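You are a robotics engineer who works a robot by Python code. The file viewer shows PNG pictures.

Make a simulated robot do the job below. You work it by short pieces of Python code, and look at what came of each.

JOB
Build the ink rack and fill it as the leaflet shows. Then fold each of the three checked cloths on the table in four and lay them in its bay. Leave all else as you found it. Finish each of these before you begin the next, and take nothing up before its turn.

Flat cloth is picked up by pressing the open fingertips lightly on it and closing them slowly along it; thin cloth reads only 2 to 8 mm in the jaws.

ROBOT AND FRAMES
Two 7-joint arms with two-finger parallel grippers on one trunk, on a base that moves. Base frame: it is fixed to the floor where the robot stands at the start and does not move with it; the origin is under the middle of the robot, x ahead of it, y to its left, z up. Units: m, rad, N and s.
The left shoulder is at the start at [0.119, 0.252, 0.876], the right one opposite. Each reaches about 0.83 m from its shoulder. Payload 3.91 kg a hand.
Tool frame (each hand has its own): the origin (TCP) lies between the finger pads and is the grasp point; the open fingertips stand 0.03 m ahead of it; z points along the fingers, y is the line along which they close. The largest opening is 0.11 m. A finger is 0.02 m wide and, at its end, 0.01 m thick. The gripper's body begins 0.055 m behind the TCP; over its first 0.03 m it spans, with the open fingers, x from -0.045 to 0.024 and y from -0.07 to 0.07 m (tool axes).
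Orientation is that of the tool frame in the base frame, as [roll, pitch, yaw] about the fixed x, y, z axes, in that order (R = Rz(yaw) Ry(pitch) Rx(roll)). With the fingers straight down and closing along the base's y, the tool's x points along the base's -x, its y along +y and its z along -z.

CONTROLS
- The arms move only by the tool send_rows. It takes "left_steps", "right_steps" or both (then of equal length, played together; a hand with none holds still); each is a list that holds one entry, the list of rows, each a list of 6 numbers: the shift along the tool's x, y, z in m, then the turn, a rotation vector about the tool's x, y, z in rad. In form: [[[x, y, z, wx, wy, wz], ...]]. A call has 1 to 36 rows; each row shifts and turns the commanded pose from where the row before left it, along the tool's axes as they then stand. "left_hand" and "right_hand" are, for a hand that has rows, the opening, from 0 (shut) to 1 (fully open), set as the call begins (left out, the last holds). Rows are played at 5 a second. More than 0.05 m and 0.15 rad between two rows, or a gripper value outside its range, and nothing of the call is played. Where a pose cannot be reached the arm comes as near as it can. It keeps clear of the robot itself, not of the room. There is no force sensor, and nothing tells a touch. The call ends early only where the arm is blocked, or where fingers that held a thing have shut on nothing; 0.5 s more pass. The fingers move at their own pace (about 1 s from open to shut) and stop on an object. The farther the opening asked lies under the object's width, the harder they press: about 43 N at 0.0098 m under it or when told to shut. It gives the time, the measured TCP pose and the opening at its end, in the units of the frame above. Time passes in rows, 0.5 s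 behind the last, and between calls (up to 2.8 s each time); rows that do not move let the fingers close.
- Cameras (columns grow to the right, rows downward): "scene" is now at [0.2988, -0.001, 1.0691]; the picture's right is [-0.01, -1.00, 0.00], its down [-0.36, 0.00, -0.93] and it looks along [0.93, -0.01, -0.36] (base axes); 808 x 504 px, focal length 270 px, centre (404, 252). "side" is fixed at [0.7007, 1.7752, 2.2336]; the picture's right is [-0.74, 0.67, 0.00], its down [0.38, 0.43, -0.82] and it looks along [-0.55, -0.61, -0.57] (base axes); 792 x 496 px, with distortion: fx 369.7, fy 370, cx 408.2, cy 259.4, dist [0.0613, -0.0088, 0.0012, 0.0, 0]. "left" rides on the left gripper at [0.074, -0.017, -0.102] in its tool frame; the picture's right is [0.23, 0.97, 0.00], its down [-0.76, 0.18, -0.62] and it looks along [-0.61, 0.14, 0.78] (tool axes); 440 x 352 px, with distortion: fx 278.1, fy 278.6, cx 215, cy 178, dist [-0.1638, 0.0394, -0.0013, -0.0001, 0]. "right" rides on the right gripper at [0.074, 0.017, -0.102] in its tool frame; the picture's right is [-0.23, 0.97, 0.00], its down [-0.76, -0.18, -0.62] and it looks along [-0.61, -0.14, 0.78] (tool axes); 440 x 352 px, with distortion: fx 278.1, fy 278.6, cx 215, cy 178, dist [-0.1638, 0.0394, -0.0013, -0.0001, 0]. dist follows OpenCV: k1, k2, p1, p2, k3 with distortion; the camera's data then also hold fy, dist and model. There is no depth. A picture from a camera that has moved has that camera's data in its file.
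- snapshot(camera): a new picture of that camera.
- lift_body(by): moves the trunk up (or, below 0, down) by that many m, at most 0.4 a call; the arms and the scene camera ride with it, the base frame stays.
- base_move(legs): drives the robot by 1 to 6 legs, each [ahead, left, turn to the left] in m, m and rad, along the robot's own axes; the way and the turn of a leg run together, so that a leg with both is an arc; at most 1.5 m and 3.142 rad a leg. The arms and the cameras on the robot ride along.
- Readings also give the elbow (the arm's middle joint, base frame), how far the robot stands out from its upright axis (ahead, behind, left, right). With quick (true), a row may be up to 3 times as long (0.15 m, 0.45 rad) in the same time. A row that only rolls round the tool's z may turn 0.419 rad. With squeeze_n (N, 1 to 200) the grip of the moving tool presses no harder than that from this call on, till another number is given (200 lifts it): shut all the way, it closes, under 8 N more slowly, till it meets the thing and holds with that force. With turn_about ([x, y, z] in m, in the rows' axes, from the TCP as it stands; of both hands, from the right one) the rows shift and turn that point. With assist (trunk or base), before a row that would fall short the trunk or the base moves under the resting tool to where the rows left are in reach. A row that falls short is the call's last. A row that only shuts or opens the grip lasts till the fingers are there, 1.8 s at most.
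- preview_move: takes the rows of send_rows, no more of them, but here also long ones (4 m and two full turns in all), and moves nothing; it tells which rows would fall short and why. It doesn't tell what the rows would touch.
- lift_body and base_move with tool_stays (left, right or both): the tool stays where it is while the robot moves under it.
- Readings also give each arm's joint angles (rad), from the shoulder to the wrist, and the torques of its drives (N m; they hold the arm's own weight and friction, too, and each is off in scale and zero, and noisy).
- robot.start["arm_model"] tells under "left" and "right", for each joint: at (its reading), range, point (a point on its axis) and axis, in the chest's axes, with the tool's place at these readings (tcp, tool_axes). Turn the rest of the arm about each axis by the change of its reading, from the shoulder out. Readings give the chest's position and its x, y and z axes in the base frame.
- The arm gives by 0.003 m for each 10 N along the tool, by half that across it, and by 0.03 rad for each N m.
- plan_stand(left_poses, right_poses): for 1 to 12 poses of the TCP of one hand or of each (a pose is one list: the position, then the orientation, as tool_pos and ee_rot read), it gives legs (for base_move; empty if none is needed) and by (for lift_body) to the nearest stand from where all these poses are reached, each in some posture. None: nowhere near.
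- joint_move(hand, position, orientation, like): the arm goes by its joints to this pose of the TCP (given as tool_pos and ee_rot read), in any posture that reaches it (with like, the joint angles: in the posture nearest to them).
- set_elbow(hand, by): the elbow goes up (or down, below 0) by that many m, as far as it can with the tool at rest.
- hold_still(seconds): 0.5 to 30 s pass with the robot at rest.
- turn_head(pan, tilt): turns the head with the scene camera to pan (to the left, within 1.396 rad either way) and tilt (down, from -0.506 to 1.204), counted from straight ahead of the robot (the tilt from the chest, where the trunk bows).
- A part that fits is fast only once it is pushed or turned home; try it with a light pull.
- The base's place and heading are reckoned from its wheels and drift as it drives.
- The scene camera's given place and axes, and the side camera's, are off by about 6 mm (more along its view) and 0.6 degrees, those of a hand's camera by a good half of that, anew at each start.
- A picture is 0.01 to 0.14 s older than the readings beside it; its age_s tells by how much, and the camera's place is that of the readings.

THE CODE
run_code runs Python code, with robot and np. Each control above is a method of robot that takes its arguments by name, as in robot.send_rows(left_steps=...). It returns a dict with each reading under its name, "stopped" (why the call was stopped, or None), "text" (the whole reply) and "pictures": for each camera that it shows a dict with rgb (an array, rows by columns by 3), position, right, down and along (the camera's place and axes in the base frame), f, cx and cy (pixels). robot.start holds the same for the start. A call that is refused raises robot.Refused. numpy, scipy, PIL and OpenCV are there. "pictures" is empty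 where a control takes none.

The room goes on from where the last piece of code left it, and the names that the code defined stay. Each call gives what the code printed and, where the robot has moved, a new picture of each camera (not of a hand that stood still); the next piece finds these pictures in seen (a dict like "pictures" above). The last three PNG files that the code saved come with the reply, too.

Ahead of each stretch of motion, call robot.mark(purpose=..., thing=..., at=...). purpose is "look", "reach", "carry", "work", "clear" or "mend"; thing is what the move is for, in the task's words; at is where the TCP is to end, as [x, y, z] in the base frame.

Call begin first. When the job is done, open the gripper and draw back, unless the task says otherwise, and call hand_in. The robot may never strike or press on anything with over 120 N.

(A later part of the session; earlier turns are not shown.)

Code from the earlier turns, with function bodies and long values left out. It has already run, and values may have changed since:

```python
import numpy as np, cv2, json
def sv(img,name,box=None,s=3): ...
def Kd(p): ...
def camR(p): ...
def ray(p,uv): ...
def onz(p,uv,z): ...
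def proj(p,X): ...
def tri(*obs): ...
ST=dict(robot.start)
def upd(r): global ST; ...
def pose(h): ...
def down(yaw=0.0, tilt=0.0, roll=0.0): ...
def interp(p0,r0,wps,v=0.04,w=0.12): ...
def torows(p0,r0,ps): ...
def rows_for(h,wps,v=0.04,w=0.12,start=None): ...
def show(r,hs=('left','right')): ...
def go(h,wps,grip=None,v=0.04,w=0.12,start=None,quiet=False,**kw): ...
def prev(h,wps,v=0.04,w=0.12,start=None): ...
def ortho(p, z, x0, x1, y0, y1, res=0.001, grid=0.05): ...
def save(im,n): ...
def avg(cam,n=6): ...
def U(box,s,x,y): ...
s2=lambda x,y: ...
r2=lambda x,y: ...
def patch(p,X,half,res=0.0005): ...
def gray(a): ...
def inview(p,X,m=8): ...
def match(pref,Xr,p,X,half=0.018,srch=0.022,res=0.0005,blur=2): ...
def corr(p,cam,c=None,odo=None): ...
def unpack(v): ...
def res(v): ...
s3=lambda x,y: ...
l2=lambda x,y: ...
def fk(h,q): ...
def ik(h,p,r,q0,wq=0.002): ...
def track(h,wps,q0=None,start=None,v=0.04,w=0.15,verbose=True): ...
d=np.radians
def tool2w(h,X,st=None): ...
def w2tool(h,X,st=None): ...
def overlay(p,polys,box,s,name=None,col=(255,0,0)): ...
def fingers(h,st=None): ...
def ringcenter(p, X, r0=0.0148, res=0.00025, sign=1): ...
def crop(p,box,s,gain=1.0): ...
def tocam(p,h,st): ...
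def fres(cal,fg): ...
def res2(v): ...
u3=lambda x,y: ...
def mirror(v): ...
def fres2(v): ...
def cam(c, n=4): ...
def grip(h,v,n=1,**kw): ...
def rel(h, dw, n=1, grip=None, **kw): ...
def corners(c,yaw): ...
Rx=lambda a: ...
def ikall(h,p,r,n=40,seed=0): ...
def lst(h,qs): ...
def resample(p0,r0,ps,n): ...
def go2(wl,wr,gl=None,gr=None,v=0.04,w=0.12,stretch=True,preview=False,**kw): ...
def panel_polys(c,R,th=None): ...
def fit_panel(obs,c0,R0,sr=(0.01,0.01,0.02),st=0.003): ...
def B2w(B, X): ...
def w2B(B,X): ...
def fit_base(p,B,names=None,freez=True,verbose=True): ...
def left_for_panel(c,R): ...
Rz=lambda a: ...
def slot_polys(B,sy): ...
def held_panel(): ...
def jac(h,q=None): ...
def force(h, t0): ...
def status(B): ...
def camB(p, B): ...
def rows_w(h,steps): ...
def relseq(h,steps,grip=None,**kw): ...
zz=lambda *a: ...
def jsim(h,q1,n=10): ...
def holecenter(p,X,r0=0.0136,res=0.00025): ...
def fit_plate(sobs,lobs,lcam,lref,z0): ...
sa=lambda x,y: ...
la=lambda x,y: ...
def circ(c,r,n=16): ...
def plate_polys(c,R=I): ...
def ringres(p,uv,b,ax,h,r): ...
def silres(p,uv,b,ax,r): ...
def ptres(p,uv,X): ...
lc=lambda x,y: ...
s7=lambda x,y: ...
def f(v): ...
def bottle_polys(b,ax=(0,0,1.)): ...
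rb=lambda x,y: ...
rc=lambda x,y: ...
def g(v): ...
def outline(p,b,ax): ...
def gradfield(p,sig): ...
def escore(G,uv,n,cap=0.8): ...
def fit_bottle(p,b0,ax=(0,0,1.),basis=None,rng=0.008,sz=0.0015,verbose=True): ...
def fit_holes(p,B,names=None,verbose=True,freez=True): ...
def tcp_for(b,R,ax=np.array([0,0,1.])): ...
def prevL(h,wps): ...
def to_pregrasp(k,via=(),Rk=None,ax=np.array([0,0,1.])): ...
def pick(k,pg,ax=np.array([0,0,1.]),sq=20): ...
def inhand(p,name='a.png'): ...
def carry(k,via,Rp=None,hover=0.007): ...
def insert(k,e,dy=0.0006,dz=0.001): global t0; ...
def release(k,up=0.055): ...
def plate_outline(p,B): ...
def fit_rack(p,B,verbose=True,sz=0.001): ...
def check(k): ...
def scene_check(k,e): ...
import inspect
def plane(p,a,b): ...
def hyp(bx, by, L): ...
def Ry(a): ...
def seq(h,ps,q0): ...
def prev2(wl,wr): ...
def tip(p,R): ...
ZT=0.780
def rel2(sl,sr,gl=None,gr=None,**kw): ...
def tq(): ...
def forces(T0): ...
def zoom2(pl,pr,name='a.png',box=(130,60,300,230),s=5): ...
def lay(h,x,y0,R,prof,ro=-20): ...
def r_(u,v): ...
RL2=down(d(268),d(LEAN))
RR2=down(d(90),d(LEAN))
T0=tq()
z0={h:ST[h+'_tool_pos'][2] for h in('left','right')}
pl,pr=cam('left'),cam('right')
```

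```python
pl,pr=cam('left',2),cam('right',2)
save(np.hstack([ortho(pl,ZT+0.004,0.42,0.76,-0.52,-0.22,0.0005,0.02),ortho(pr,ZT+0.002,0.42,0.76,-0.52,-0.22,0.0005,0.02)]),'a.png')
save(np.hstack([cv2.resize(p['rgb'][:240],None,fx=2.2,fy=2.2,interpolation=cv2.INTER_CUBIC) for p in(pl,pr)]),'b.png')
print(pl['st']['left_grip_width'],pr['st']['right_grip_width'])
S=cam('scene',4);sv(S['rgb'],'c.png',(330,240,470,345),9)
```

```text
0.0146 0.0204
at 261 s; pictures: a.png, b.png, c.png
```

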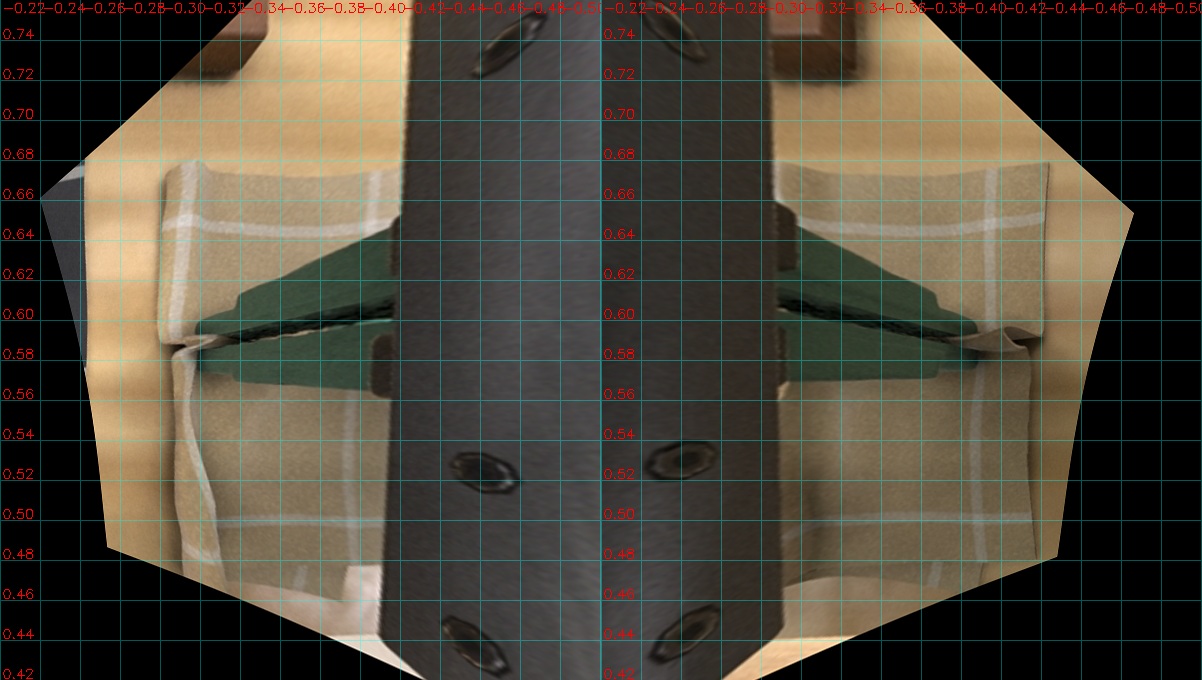

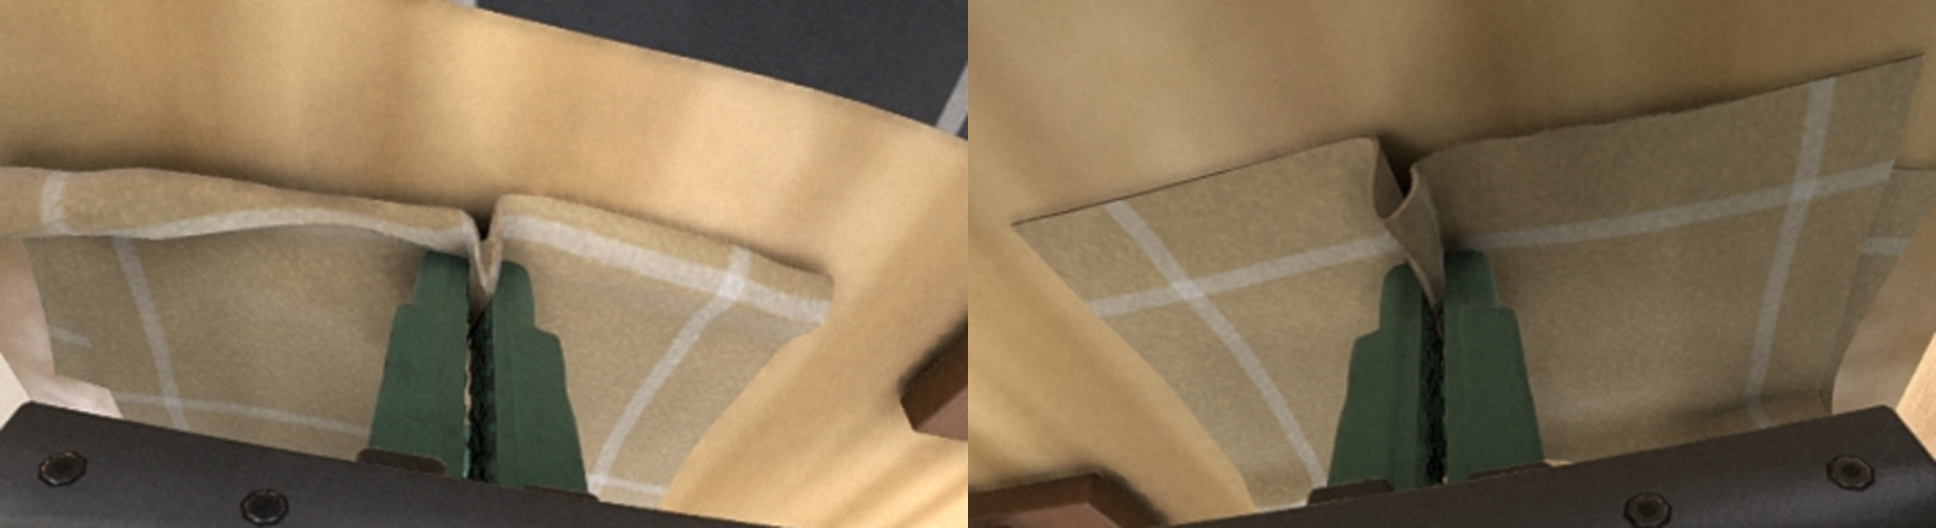

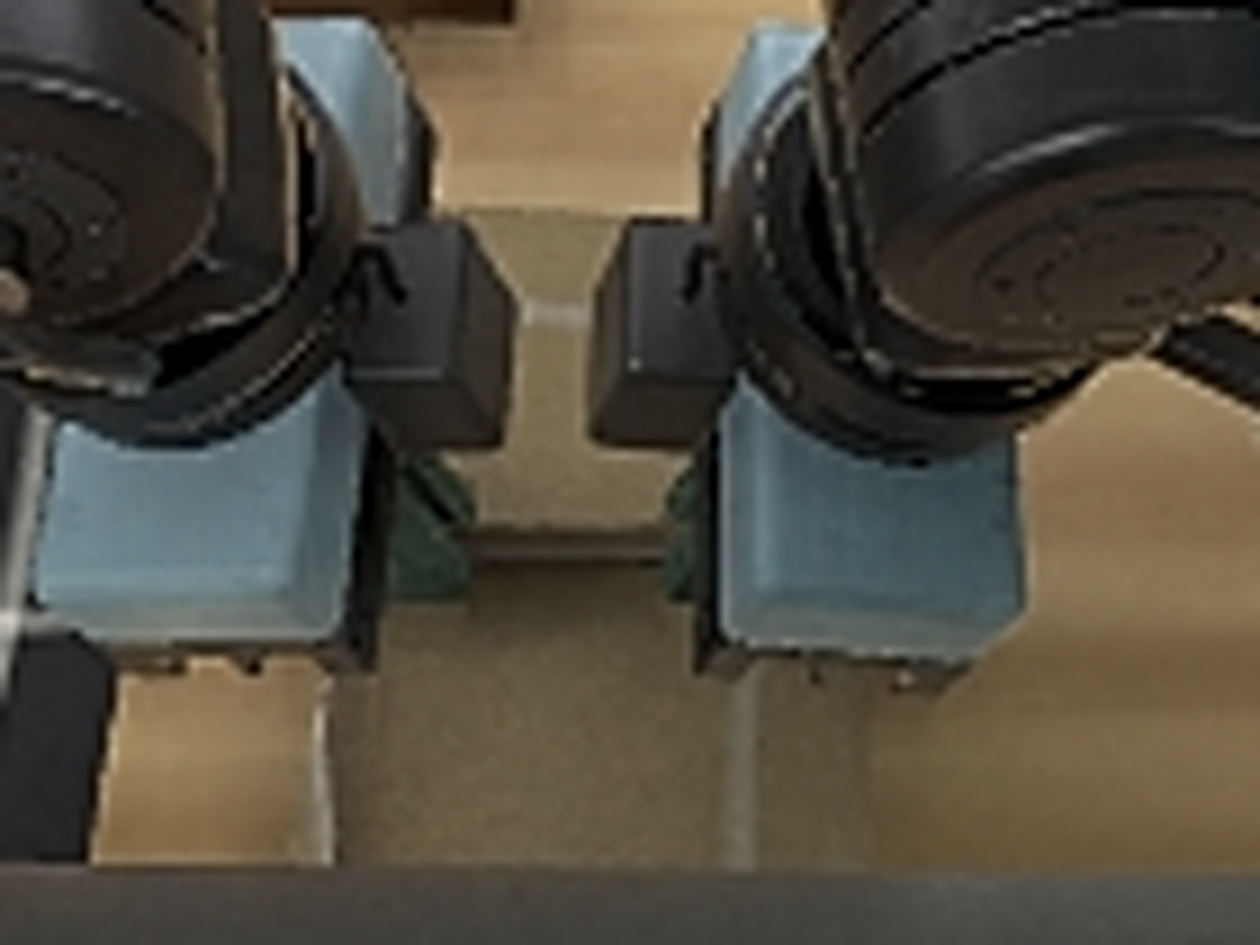

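```python
rel2([[0,0,0.001]],[[0,0,0.001]],0,0,squeeze_n=25)
pL,pR=pose('left')[0],pose('right')[0]
robot.mark(purpose='work',thing='beige checked cloth',at=list(pR+[0.02,0,0.15]))
go2([(pL+[0,0,0.02],RL2,0.007),(pL+[0.02,0,0.15],RL2,0.018)],[(pR+[0,0,0.02],RR2,0.007),(pR+[0.02,0,0.15],RR2,0.018)])
pl,pr=cam('left',2),cam('right',2);zoom2(pl,pr,box=(110,0,330,230),s=4)
sd=robot.snapshot(camera='side')['pictures']['side'];sv(sd['rgb'],'b.png',(100,230,260,350),7)
```

```text
stopped: None t 261.5
left [0.5873, -0.3216, 0.814] [-3.142, 0.216, 1.538] w 0.0031 q [1.302, 0.543, -1.281, 2.103, -2.114, 1.55, 2.95] el [0.515, 0.0162, 0.9568]
right [0.5874, -0.4032, 0.8113] [-3.14, 0.22, -1.567] w 0.0031 q [1.862, 0.4, -1.897, 2.033, 1.223, -1.08, 0.141] el [0.5979, -0.739, 1.0891]
stopped: None t 264.2
left [0.6066, -0.3222, 0.9623] [-3.142, 0.206, 1.533] w 0.0031 q [1.386, 0.365, -0.885, 2.15, -1.883, 2.002, 3.009] el [0.5518, -0.035, 0.9738]
right [0.6064, -0.4019, 0.9604] [-3.142, 0.204, -1.572] w 0.0031 q [2.124, 0.431, -1.682, 2.08, 1.606, -1.26, 0.079] el [0.599, -0.7468, 1.1771]
at 265 s; pictures: scene, right, left, side, a.png, b.png
```

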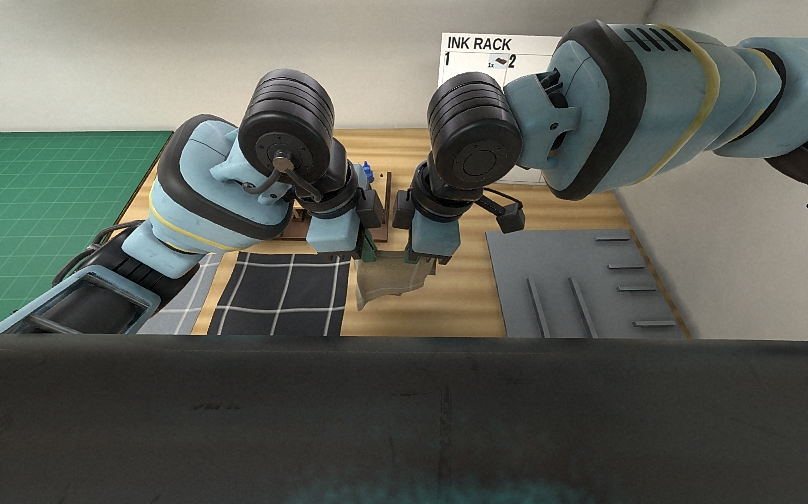

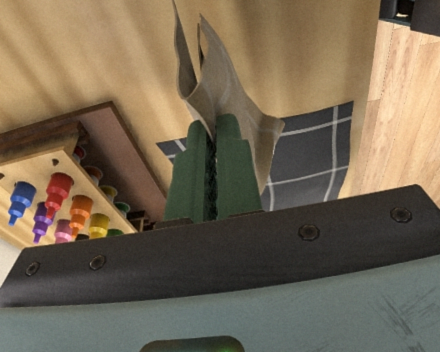

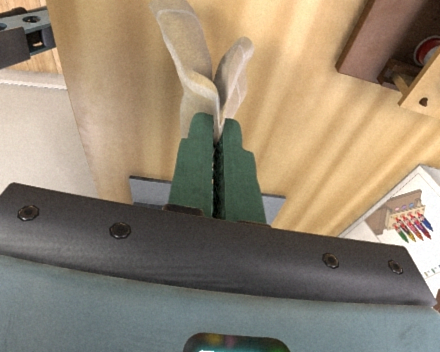

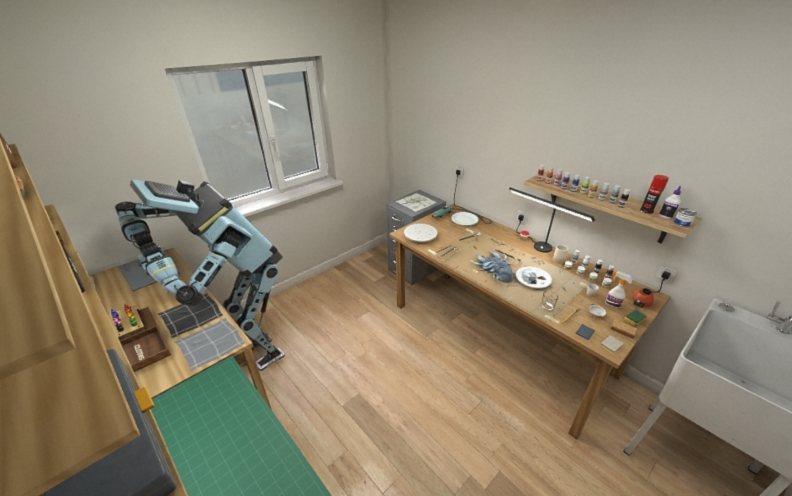

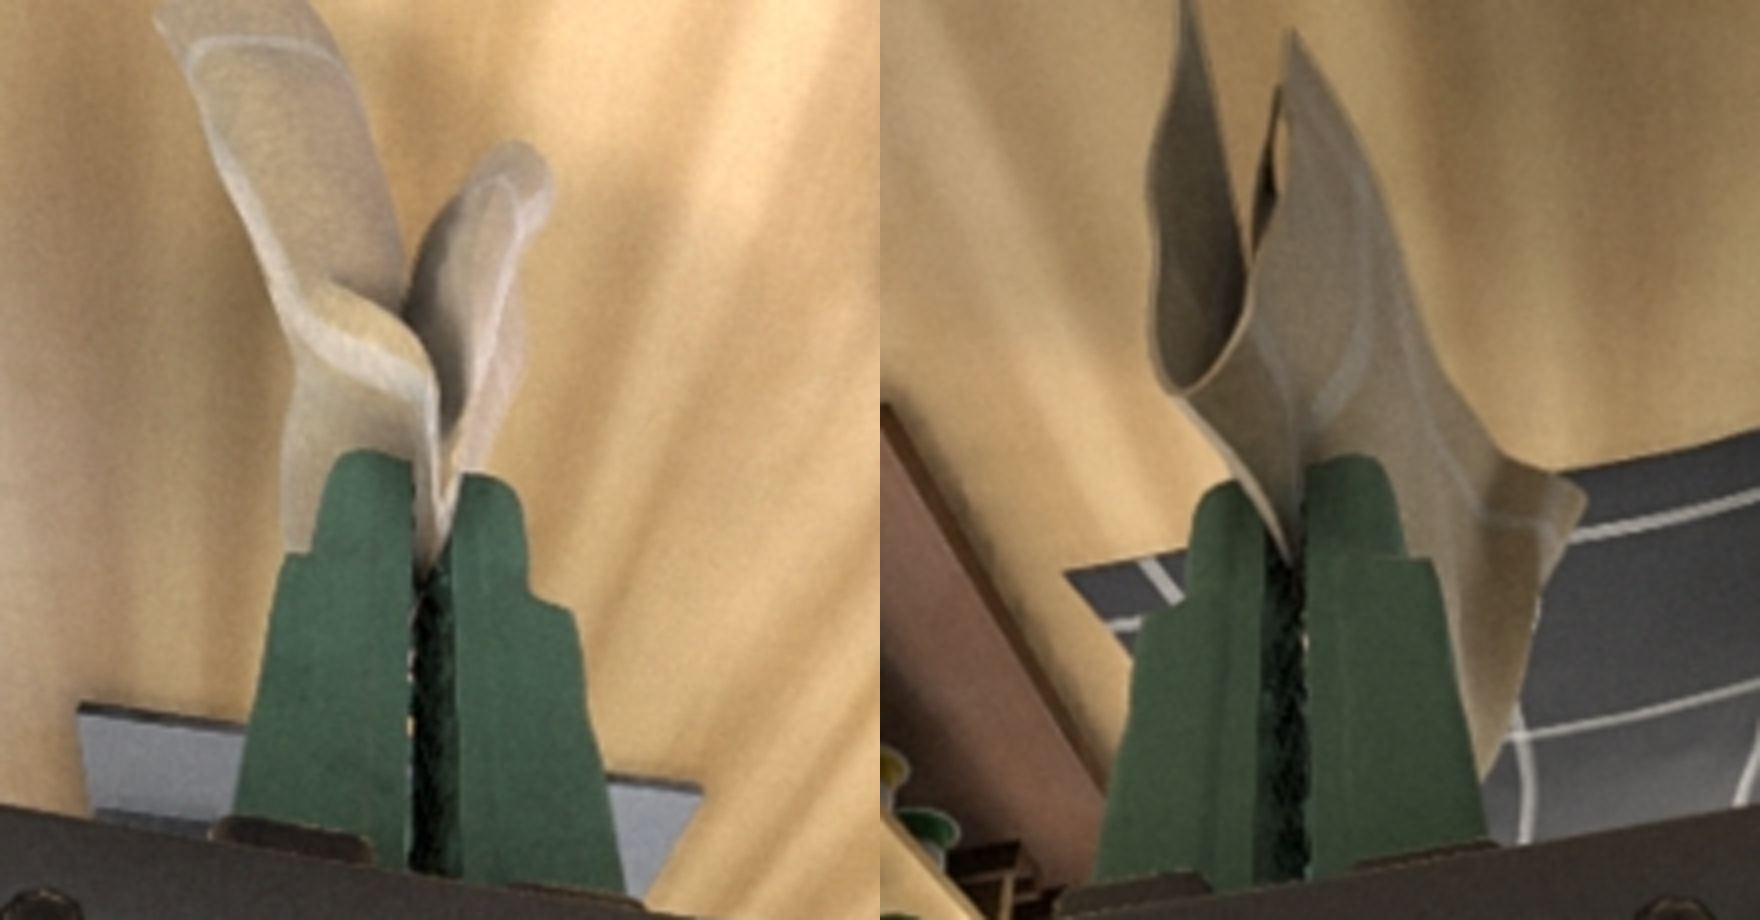

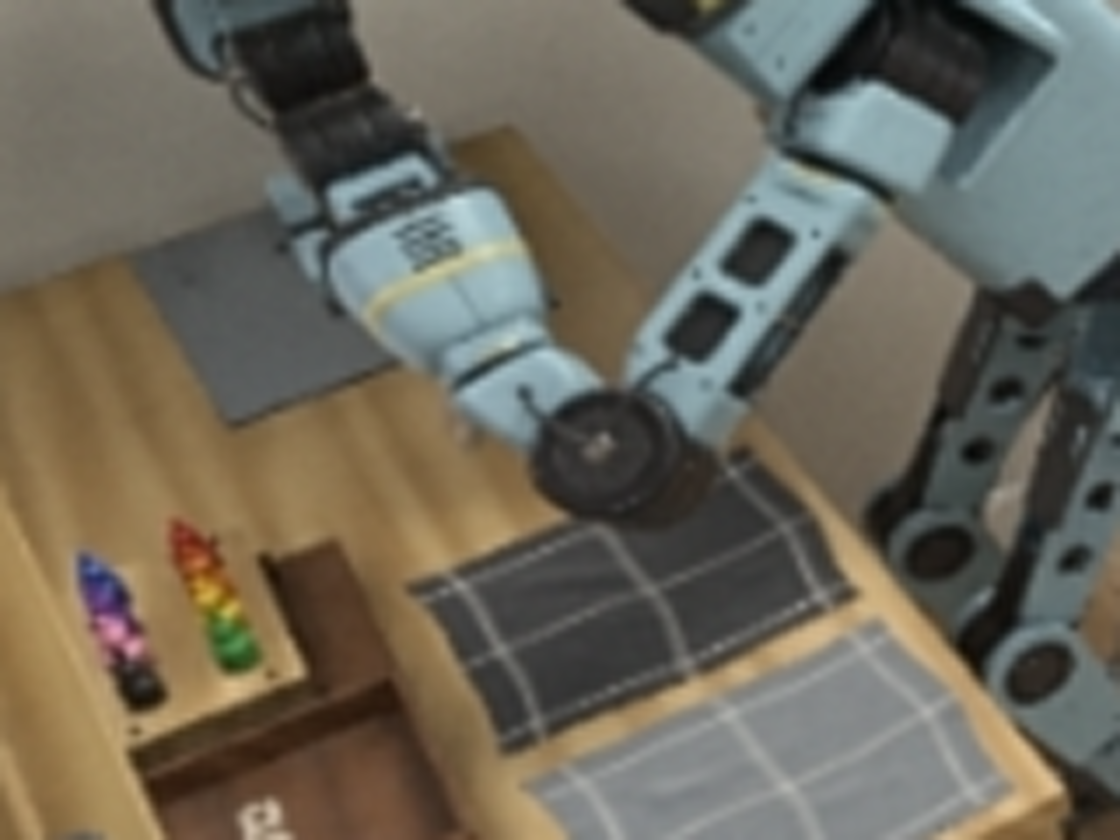

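```python
S=cam('scene',6);sv(S['rgb'],'a.png',(335,225,465,330),10)
pl,pr=cam('left',2),cam('right',2);zoom2(pl,pr,'b.png',box=(110,0,330,230),s=4)
for nm,uv in[('corner L',(357,309)),('corner R',(425,285)),('mid',(385,295))]:
    v=np.ravel(ray(S,uv)[1] if isinstance(ray(S,uv),tuple) else ray(S,uv));c_=np.array(S['position'])
    print(nm,[(c_+v*(x-c_[0])/v[0]).round(3) for x in(0.58,0.60)])
```

```text
corner L [array([ 0.58 , -0.285,  0.746]), array([ 0.6  , -0.274,  0.685])]
corner R [array([ 0.58 , -0.418,  0.878]), array([ 0.6  , -0.422,  0.831])]
mid [array([ 0.58 , -0.349,  0.829]), array([ 0.6  , -0.345,  0.777])]
at 265 s; pictures: a.png, b.png
```

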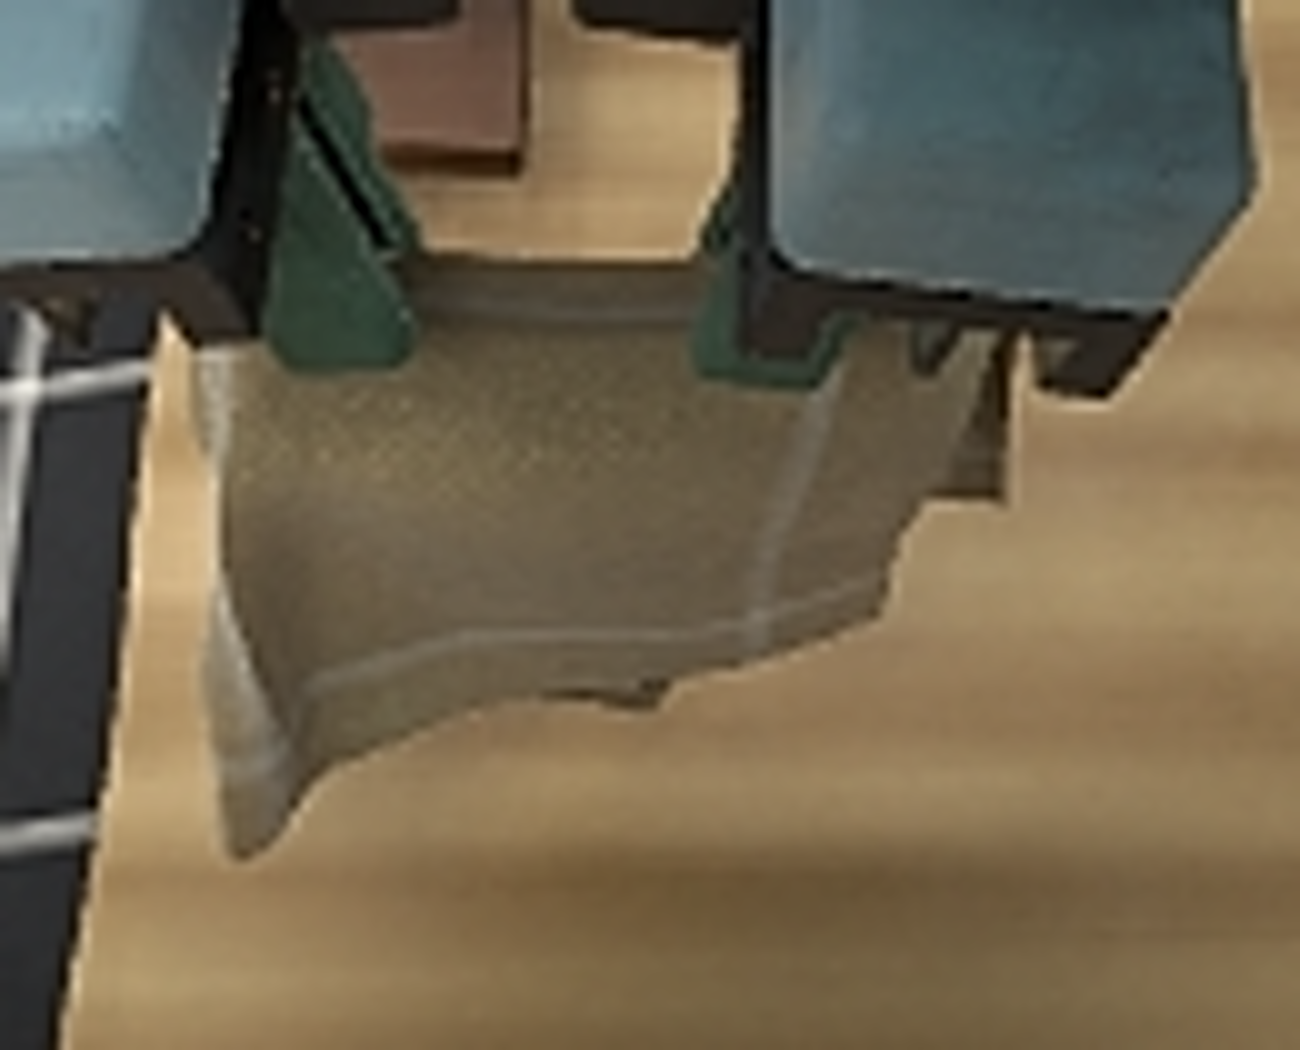

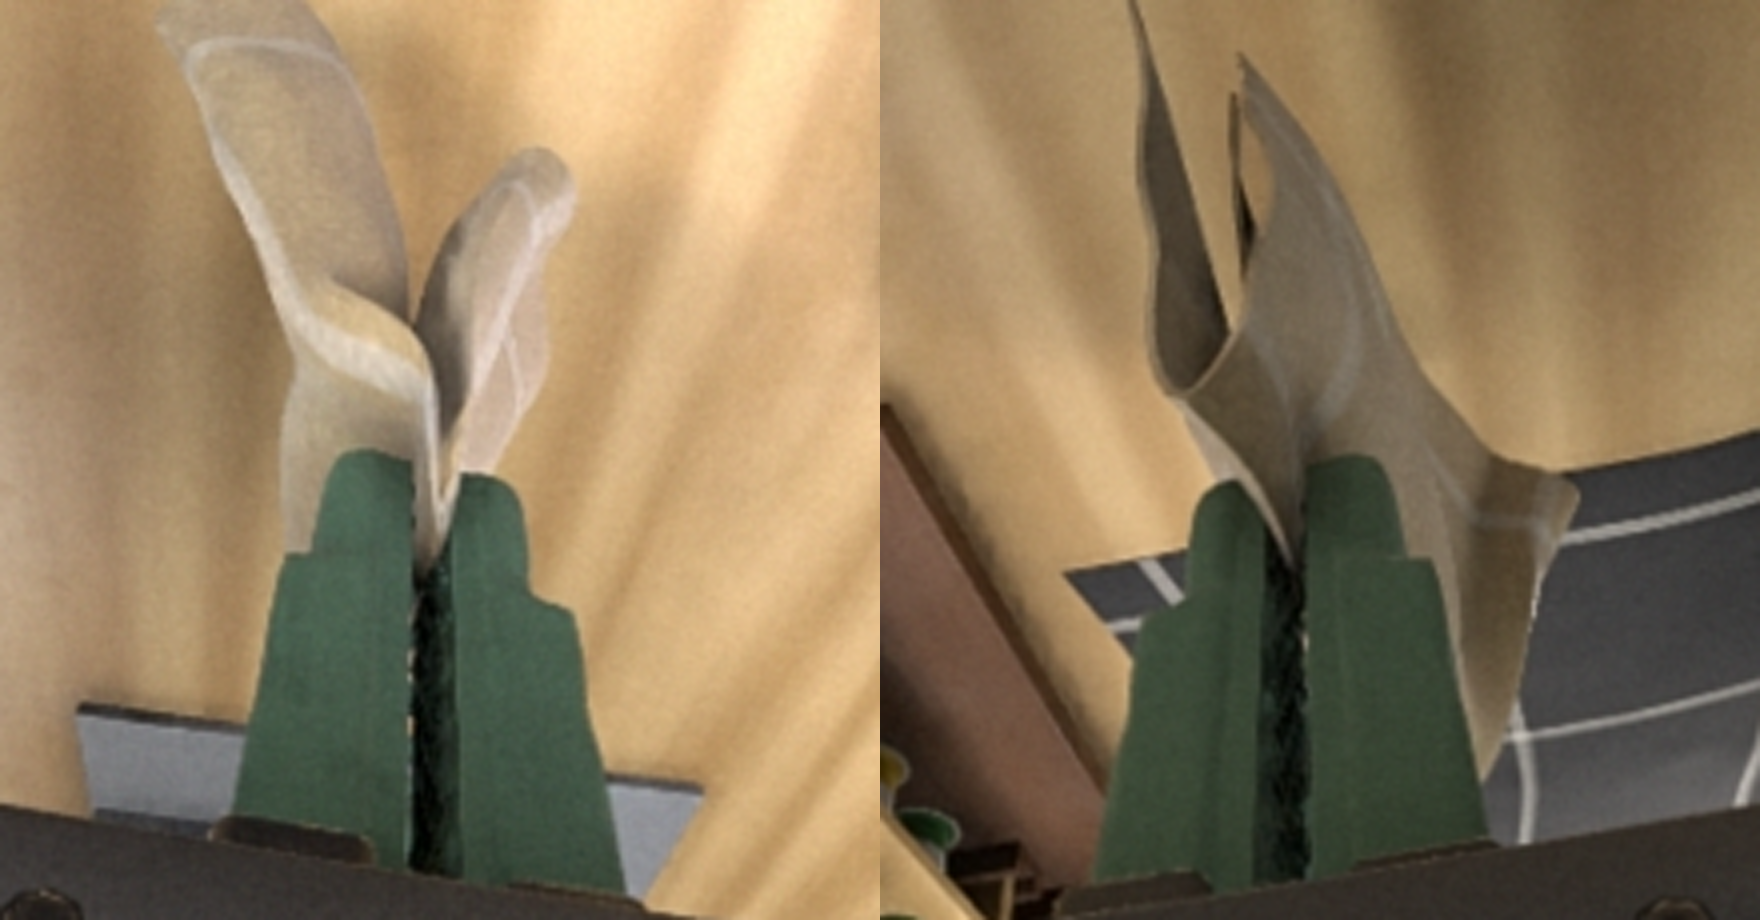

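```python
robot.mark(purpose='carry',thing='beige checked cloth',at=[0.78,-0.03,0.84])
r=upd(robot.base_move(legs=[[0.0,0.285,0.0]]));show(r);print(ST['robot x, y, heading'])
S=cam('scene',4);save(ortho(S,0.7954,0.5,1.0,-0.40,0.30,0.0007),'a.png')
```

```text
stopped: None t 268.5
left [0.607, -0.0337, 0.9628] [-3.142, 0.206, 1.533] w 0.0031 q [1.388, 0.365, -0.885, 2.152, -1.881, 2.002, 3.009] el [0.552, 0.253, 0.975]
right [0.6072, -0.1135, 0.9601] [-3.141, 0.206, -1.571] w 0.0031 q [2.124, 0.431, -1.684, 2.08, 1.604, -1.26, 0.079] el [0.6, -0.4599, 1.177]
[0.2255, -0.0979, 0.001]
at 269 s; pictures: scene, right, left, side, a.png
```

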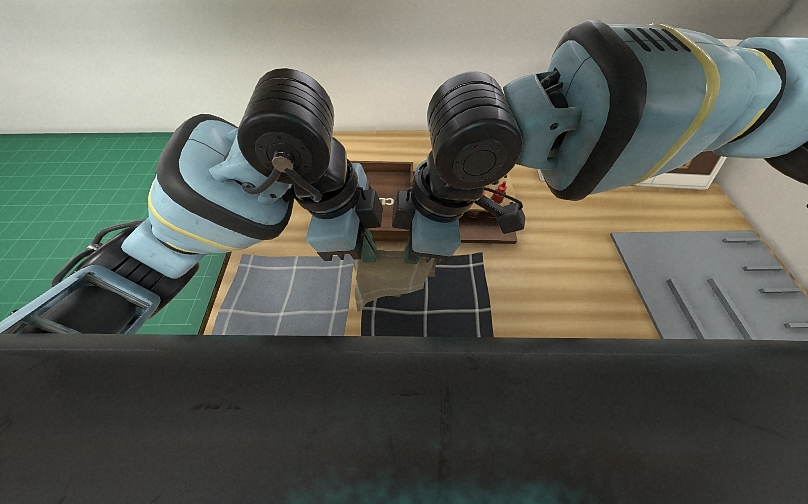

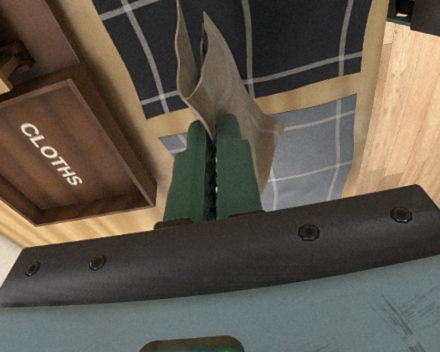

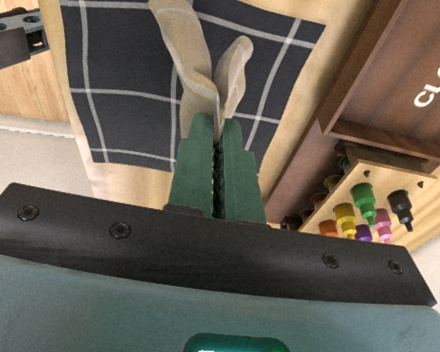

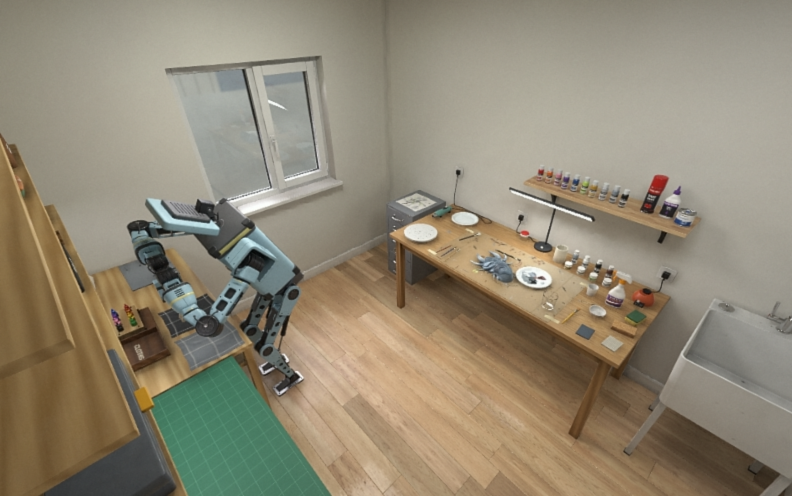

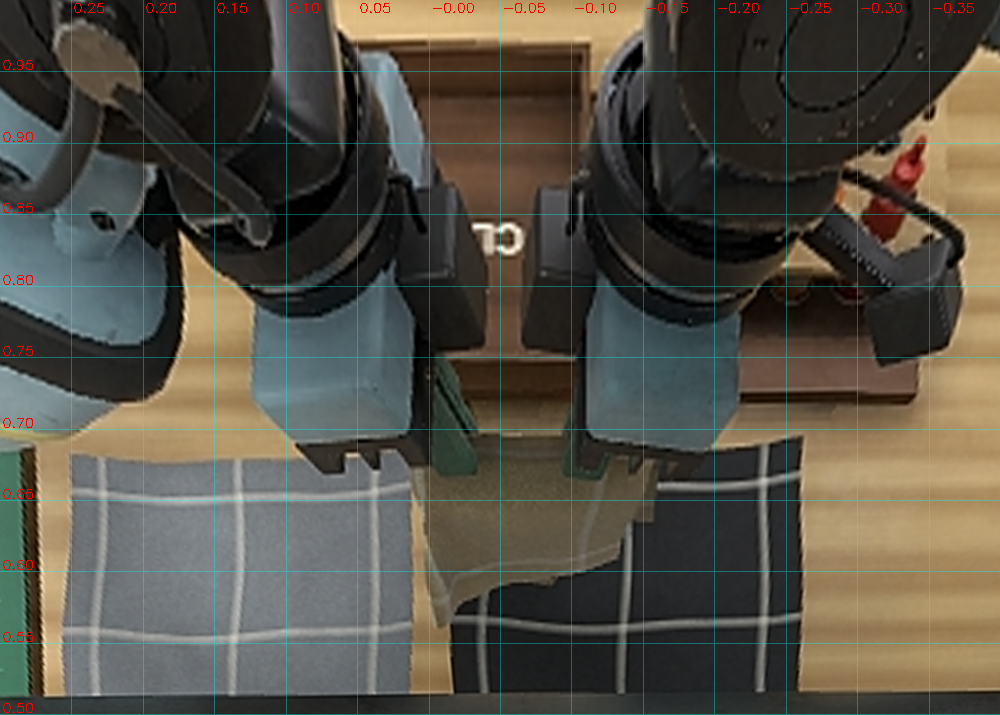

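```python
ZB={'left':0.7954+0.003,'right':0.7954-0.001}
def tipof(h): p,R=pose(h);return p+R.apply([0,0,0.03])
def baypath(prof,yl,yr,Rl,Rr,z0=0.0):
    wl=[tip([x,yl+dy,ZB['left']+z0+hh],Ry(d(-t))*Rl)+(st,) for x,dy,hh,t,st in prof]
    wr=[tip([x,yr+dy,ZB['right']+z0+hh],Ry(d(-t))*Rr)+(st,) for x,dy,hh,t,st in prof]
    return wl,wr
tl_,tr_=tipof('left'),tipof('right');print(tl_,tr_)
YL=0.040;YR=YL+tr_[1]-tl_[1]
carryp=[(0.66,-0.05,0.165,12,0.022),(0.74,-0.005,0.175,25,0.028),(0.83,0,0.17,32,0.028),(0.89,0,0.145,35,0.018)]
layp=[(0.888,0,0.118,35,0.014),(0.865,0,0.094,35,0.014),(0.83,0,0.066,34,0.014),(0.797,0,0.036,32,0.014),(0.779,0,0.018,30,0.012)]
wl,wr=baypath(carryp+layp,YL,YR,RL2,RR2)
rr=prev2(wl,wr)
track('left',wl);track('right',wr)
```

```text
[ 0.6068 -0.0398  0.9334] [ 0.6072 -0.1074  0.9307]
every row is in reach
[ 0.654 -0.004  0.992] err 0.0000 q [ 1.46  0.45 -0.85  2.16 -1.98  1.96  2.87] margin 0.05 el [0.56 0.28 1.  ]
[0.728 0.041 1.   ] err 0.0000 q [ 1.46  0.59 -0.83  2.09 -2.15  1.77  2.62] margin 0.24 el [0.54 0.32 1.01]
[0.815 0.046 0.993] err 0.0000 q [ 1.5   0.54 -0.86  1.83 -2.28  1.57  2.42] margin 0.44 el [0.55 0.31 1.02]
[0.873 0.046 0.968] err 0.0000 q [ 1.51  0.48 -0.89  1.6  -2.34  1.4   2.3 ] margin 0.52 el [0.56 0.29 1.01]
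[0.871 0.046 0.941] err 0.0000 q [ 1.47  0.48 -0.91  1.6  -2.37  1.35  2.3 ] margin 0.49 el [0.55 0.29 1.  ]
[0.848 0.046 0.917] err 0.0000 q [ 1.4   0.52 -0.92  1.69 -2.41  1.34  2.35] margin 0.45 el [0.54 0.3  0.99]
[0.814 0.046 0.889] err 0.0000 q [ 1.31  0.57 -0.94  1.8  -2.45  1.34  2.42] margin 0.41 el [0.52 0.32 0.97]
[0.782 0.046 0.859] err 0.0000 q [ 1.23  0.6  -0.96  1.88 -2.48  1.34  2.47] margin 0.38 el [0.5  0.33 0.96]
[0.765 0.046 0.842] err 0.0000 q [ 1.2   0.62 -0.97  1.91 -2.49  1.34  2.49] margin 0.38 el [0.49 0.33 0.95]
[ 0.654 -0.084  0.988] err 0.0000 q [ 2.19  0.34 -1.68  1.99  1.47 -1.27  0.09] margin 0.52 el [ 0.61 -0.43  1.2 ]
[ 0.728 -0.039  0.996] err 0.0000 q [ 2.21  0.19 -1.73  1.77  1.28 -1.22  0.05] margin 0.59 el [ 0.61 -0.38  1.21]
[ 0.814 -0.034  0.989] err 0.0000 q [ 2.17  0.13 -1.77  1.5   1.2  -1.1  -0.12] margin 0.53 el [ 0.62 -0.36  1.19]
[ 0.873 -0.034  0.963] err 0.0000 q [ 2.1   0.07 -1.79  1.25  1.17 -0.99 -0.26] margin 0.47 el [ 0.62 -0.34  1.17]
[ 0.871 -0.034  0.936] err 0.0000 q [ 2.06  0.06 -1.82  1.25  1.12 -0.96 -0.23] margin 0.46 el [ 0.62 -0.34  1.15]
[ 0.848 -0.034  0.912] err 0.0000 q [ 2.03  0.08 -1.85  1.34  1.04 -0.96 -0.12] margin 0.48 el [ 0.62 -0.35  1.14]
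[ 0.814 -0.034  0.885] err 0.0000 q [ 2.    0.1  -1.88  1.46  0.95 -0.99  0.01] margin 0.51 el [ 0.62 -0.35  1.13]
[ 0.781 -0.034  0.855] err 0.0000 q [ 1.96  0.11 -1.9   1.54  0.9  -1.01  0.1 ] margin 0.51 el [ 0.62 -0.36  1.12]
[ 0.764 -0.034  0.838] err 0.0000 q [ 1.93  0.11 -1.91  1.57  0.89 -1.02  0.12] margin 0.52 el [ 0.62 -0.36  1.11]
at 269 s; pictures: scene, side
```

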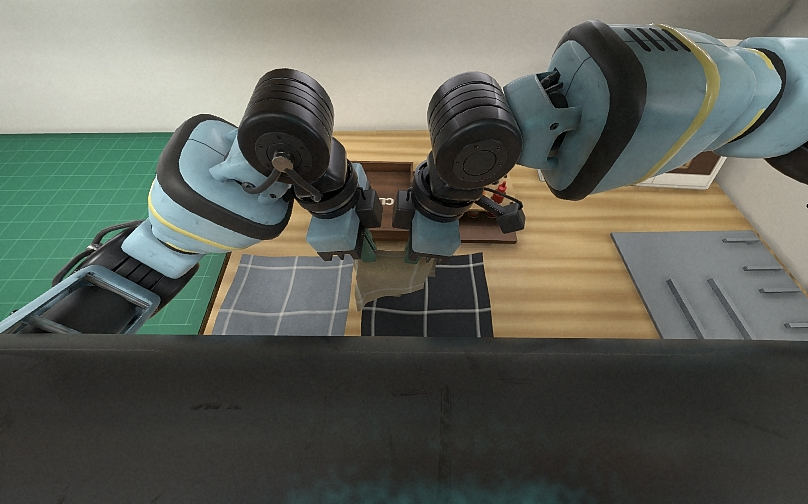

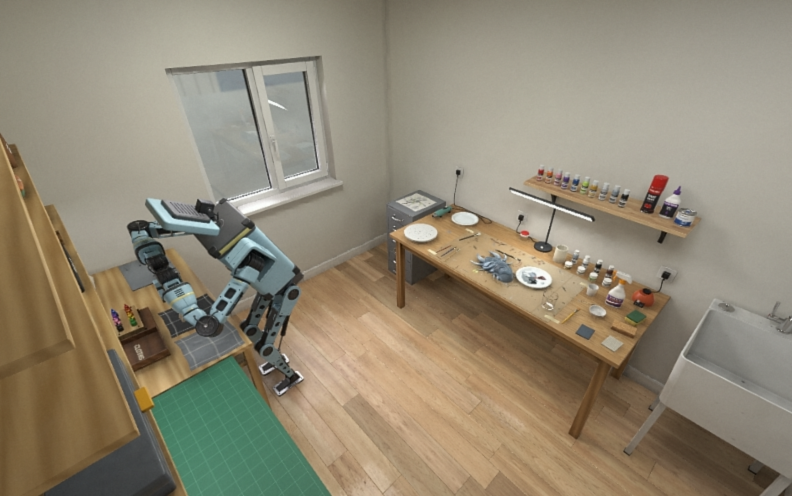

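```python
wl,wr=baypath(carryp,YL,YR,RL2,RR2)
robot.mark(purpose='carry',thing='beige checked cloth',at=list(baypath(layp,YL,YR,RL2,RR2)[1][-1][0]))
go2(wl,wr)
pl,pr=cam('left',2),cam('right',2);zoom2(pl,pr,box=(60,0,380,230),s=3)
S=cam('scene',4);sv(S['rgb'],'b.png',(280,120,480,270),6)
```

```text
stopped: None t 272.1
left [0.8736, 0.0456, 0.968] [2.524, 0.15, 1.419] w 0.0031 q [1.585, 0.518, -1.005, 1.599, -2.279, 1.346, 2.353] el [0.564, 0.2988, 1.0338]
right [0.8729, -0.0342, 0.9634] [-2.522, 0.169, -1.445] w 0.0031 q [2.098, 0.066, -1.792, 1.25, 1.171, -0.99, -0.267] el [0.6199, -0.3412, 1.1662]
at 273 s; pictures: scene, right, left, side, a.png, b.png
```

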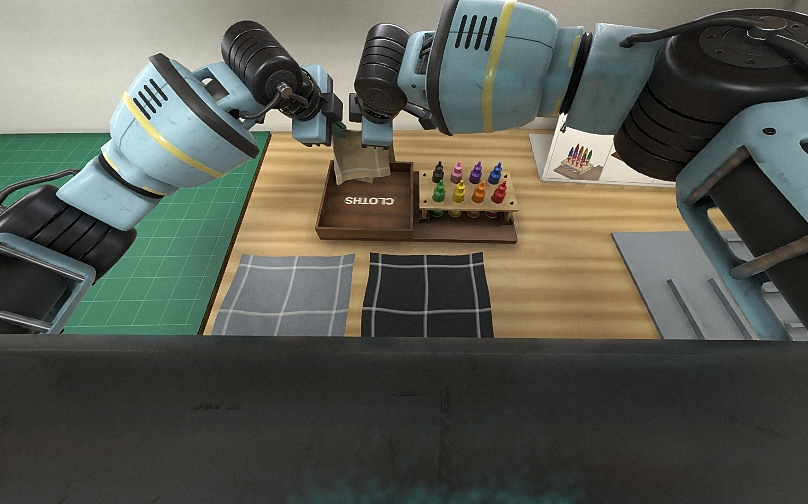

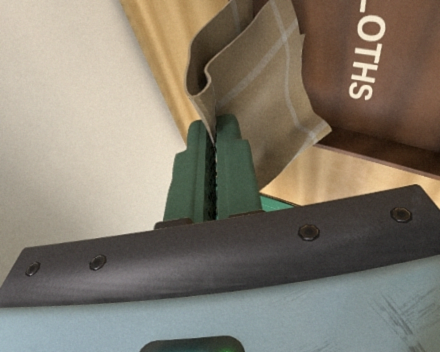

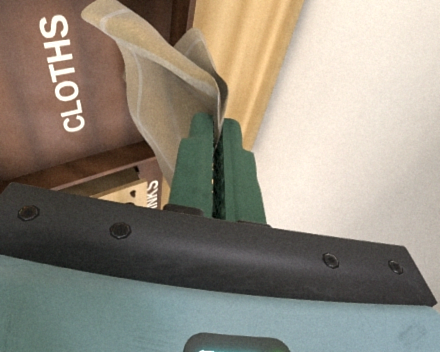

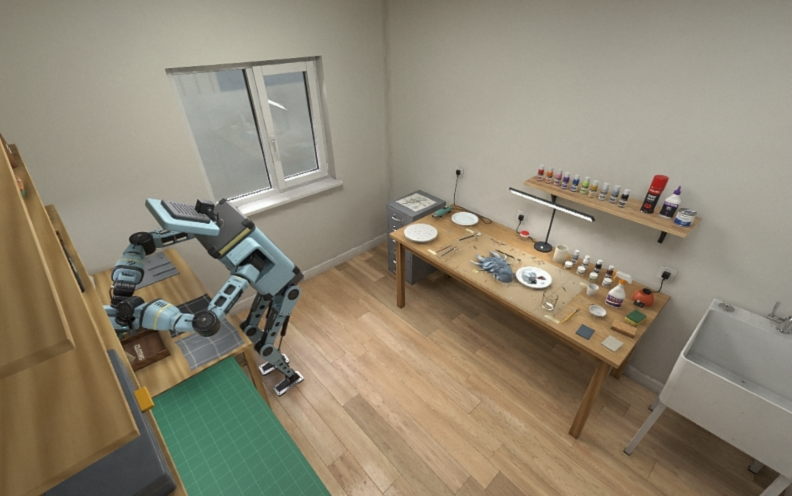

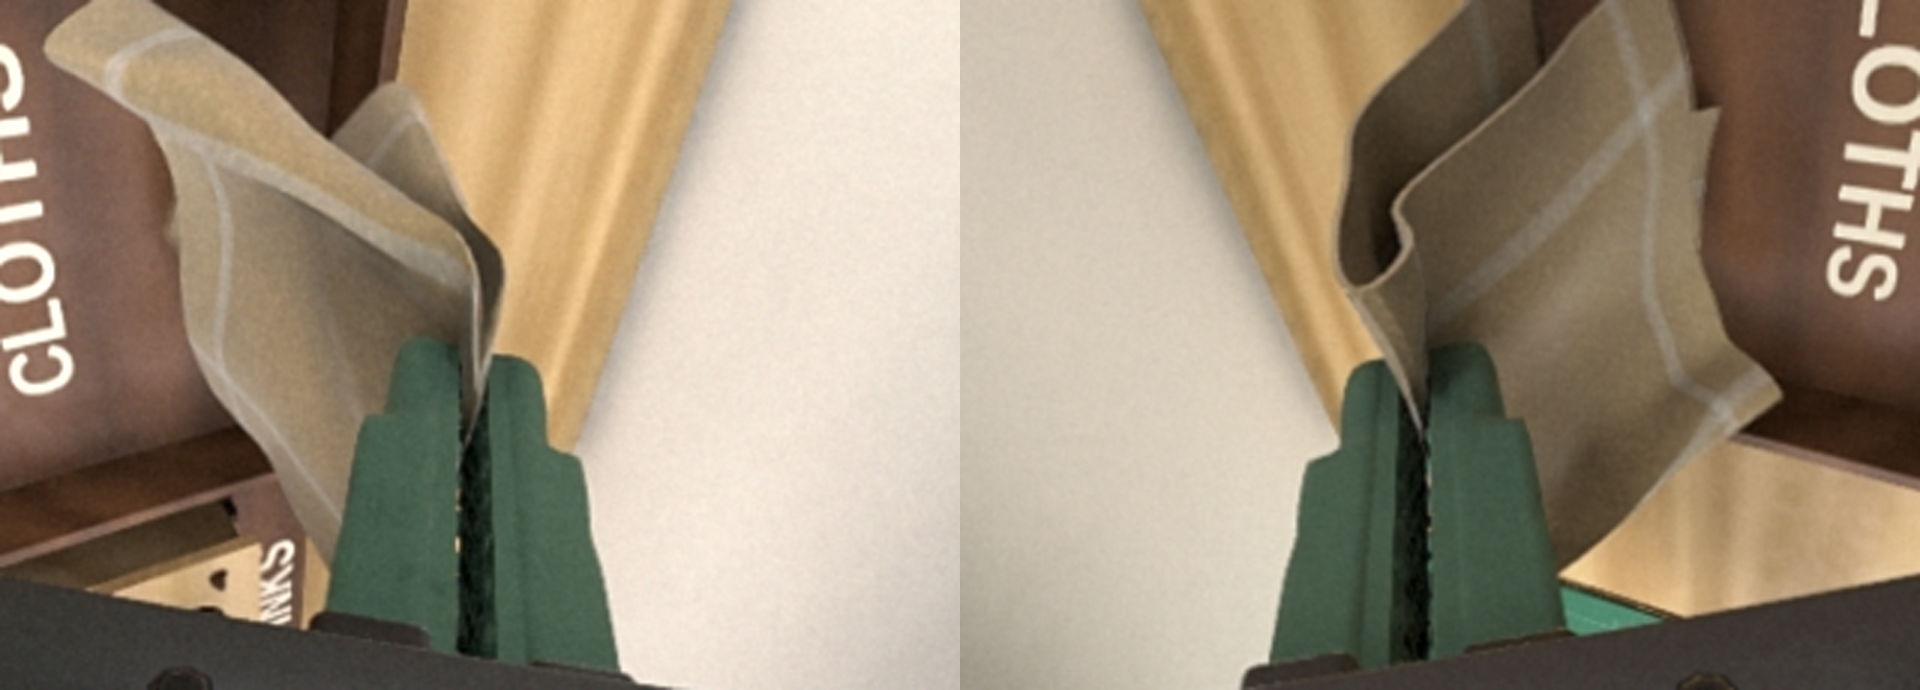

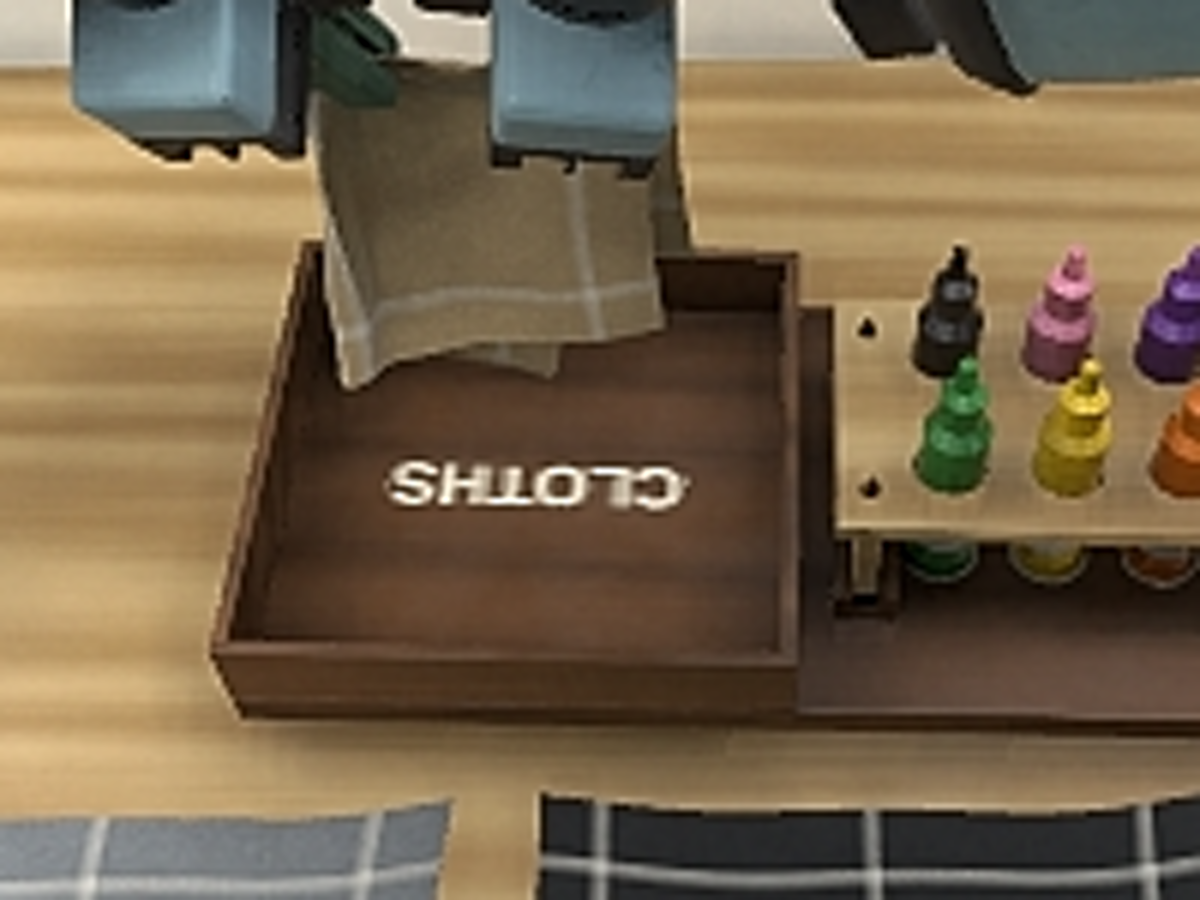

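```python
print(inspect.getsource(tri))
for nm,obs in[('crease corner',[(S,(338.3,184.7)),(pl,(76,14)),(pr,(334,132))]),('inner corner',[(S,(372.5,183)),(pr,(313,36)),(pl,(116,78))])]:
    try: print(nm,tri(obs))
    except Exception as e: print(e, tri([o[0] for o in obs],[o[1] for o in obs]))
```

```text
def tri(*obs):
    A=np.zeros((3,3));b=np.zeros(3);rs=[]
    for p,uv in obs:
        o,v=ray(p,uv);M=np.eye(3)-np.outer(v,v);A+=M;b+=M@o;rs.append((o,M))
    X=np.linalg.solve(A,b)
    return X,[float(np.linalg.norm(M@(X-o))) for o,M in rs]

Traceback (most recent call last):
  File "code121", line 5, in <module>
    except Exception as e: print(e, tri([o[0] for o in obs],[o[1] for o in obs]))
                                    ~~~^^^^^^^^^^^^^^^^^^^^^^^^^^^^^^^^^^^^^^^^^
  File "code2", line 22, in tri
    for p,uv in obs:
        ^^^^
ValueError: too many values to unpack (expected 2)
at 273 s; pictures: none, as the robot has not moved
```

```python
for nm,obs in[('crease corner',[(S,(338.3,184.7)),(pl,(76,14)),(pr,(334,132))]),('inner corner',[(S,(372.5,183)),(pr,(313,36)),(pl,(116,78))])]:
    print(nm,tri(*obs))
```

```text
crease corner (array([0.8499, 0.0606, 0.8262]), [0.0028428961846439066, 0.0021745771070310637, 0.0021717281246568876])
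inner corner (array([ 0.8828, -0.0144,  0.798 ]), [0.003907166745227512, 0.002873680856255984, 0.002569037784532973])
at 273 s; pictures: none, as the robot has not moved
```

```python
layp=[(0.916,0,0.147,35,0.014),(0.917,0,0.116,35,0.016),(0.89,0,0.104,35,0.014),(0.86,0,0.092,35,0.015),(0.828,0,0.066,34,0.014)]
wl,wr=baypath(layp,YL-0.004,YR-0.004,RL2,RR2)
rr=go2(wl,wr,preview=True)
if 'every row' in rr['text']:
    go2(wl,wr)
    pl,pr=cam('left',2),cam('right',2);zoom2(pl,pr,box=(60,0,380,230),s=3)
    S=cam('scene',4);sv(S['rgb'],'b.png',(280,120,480,270),6)
```

```text
13 every row is in reach
stopped: None t 277.0
left [0.8116, 0.0413, 0.8888] [2.54, 0.15, 1.423] w 0.0031 q [1.389, 0.604, -1.058, 1.808, -2.419, 1.293, 2.494] el [0.5262, 0.3241, 0.99]
right [0.8121, -0.0369, 0.8839] [-2.54, 0.175, -1.456] w 0.0031 q [1.988, 0.117, -1.868, 1.475, 0.944, -1.0, 0.009] el [0.6202, -0.3579, 1.129]
at 277 s; pictures: scene, right, left, side, a.png, b.png
```

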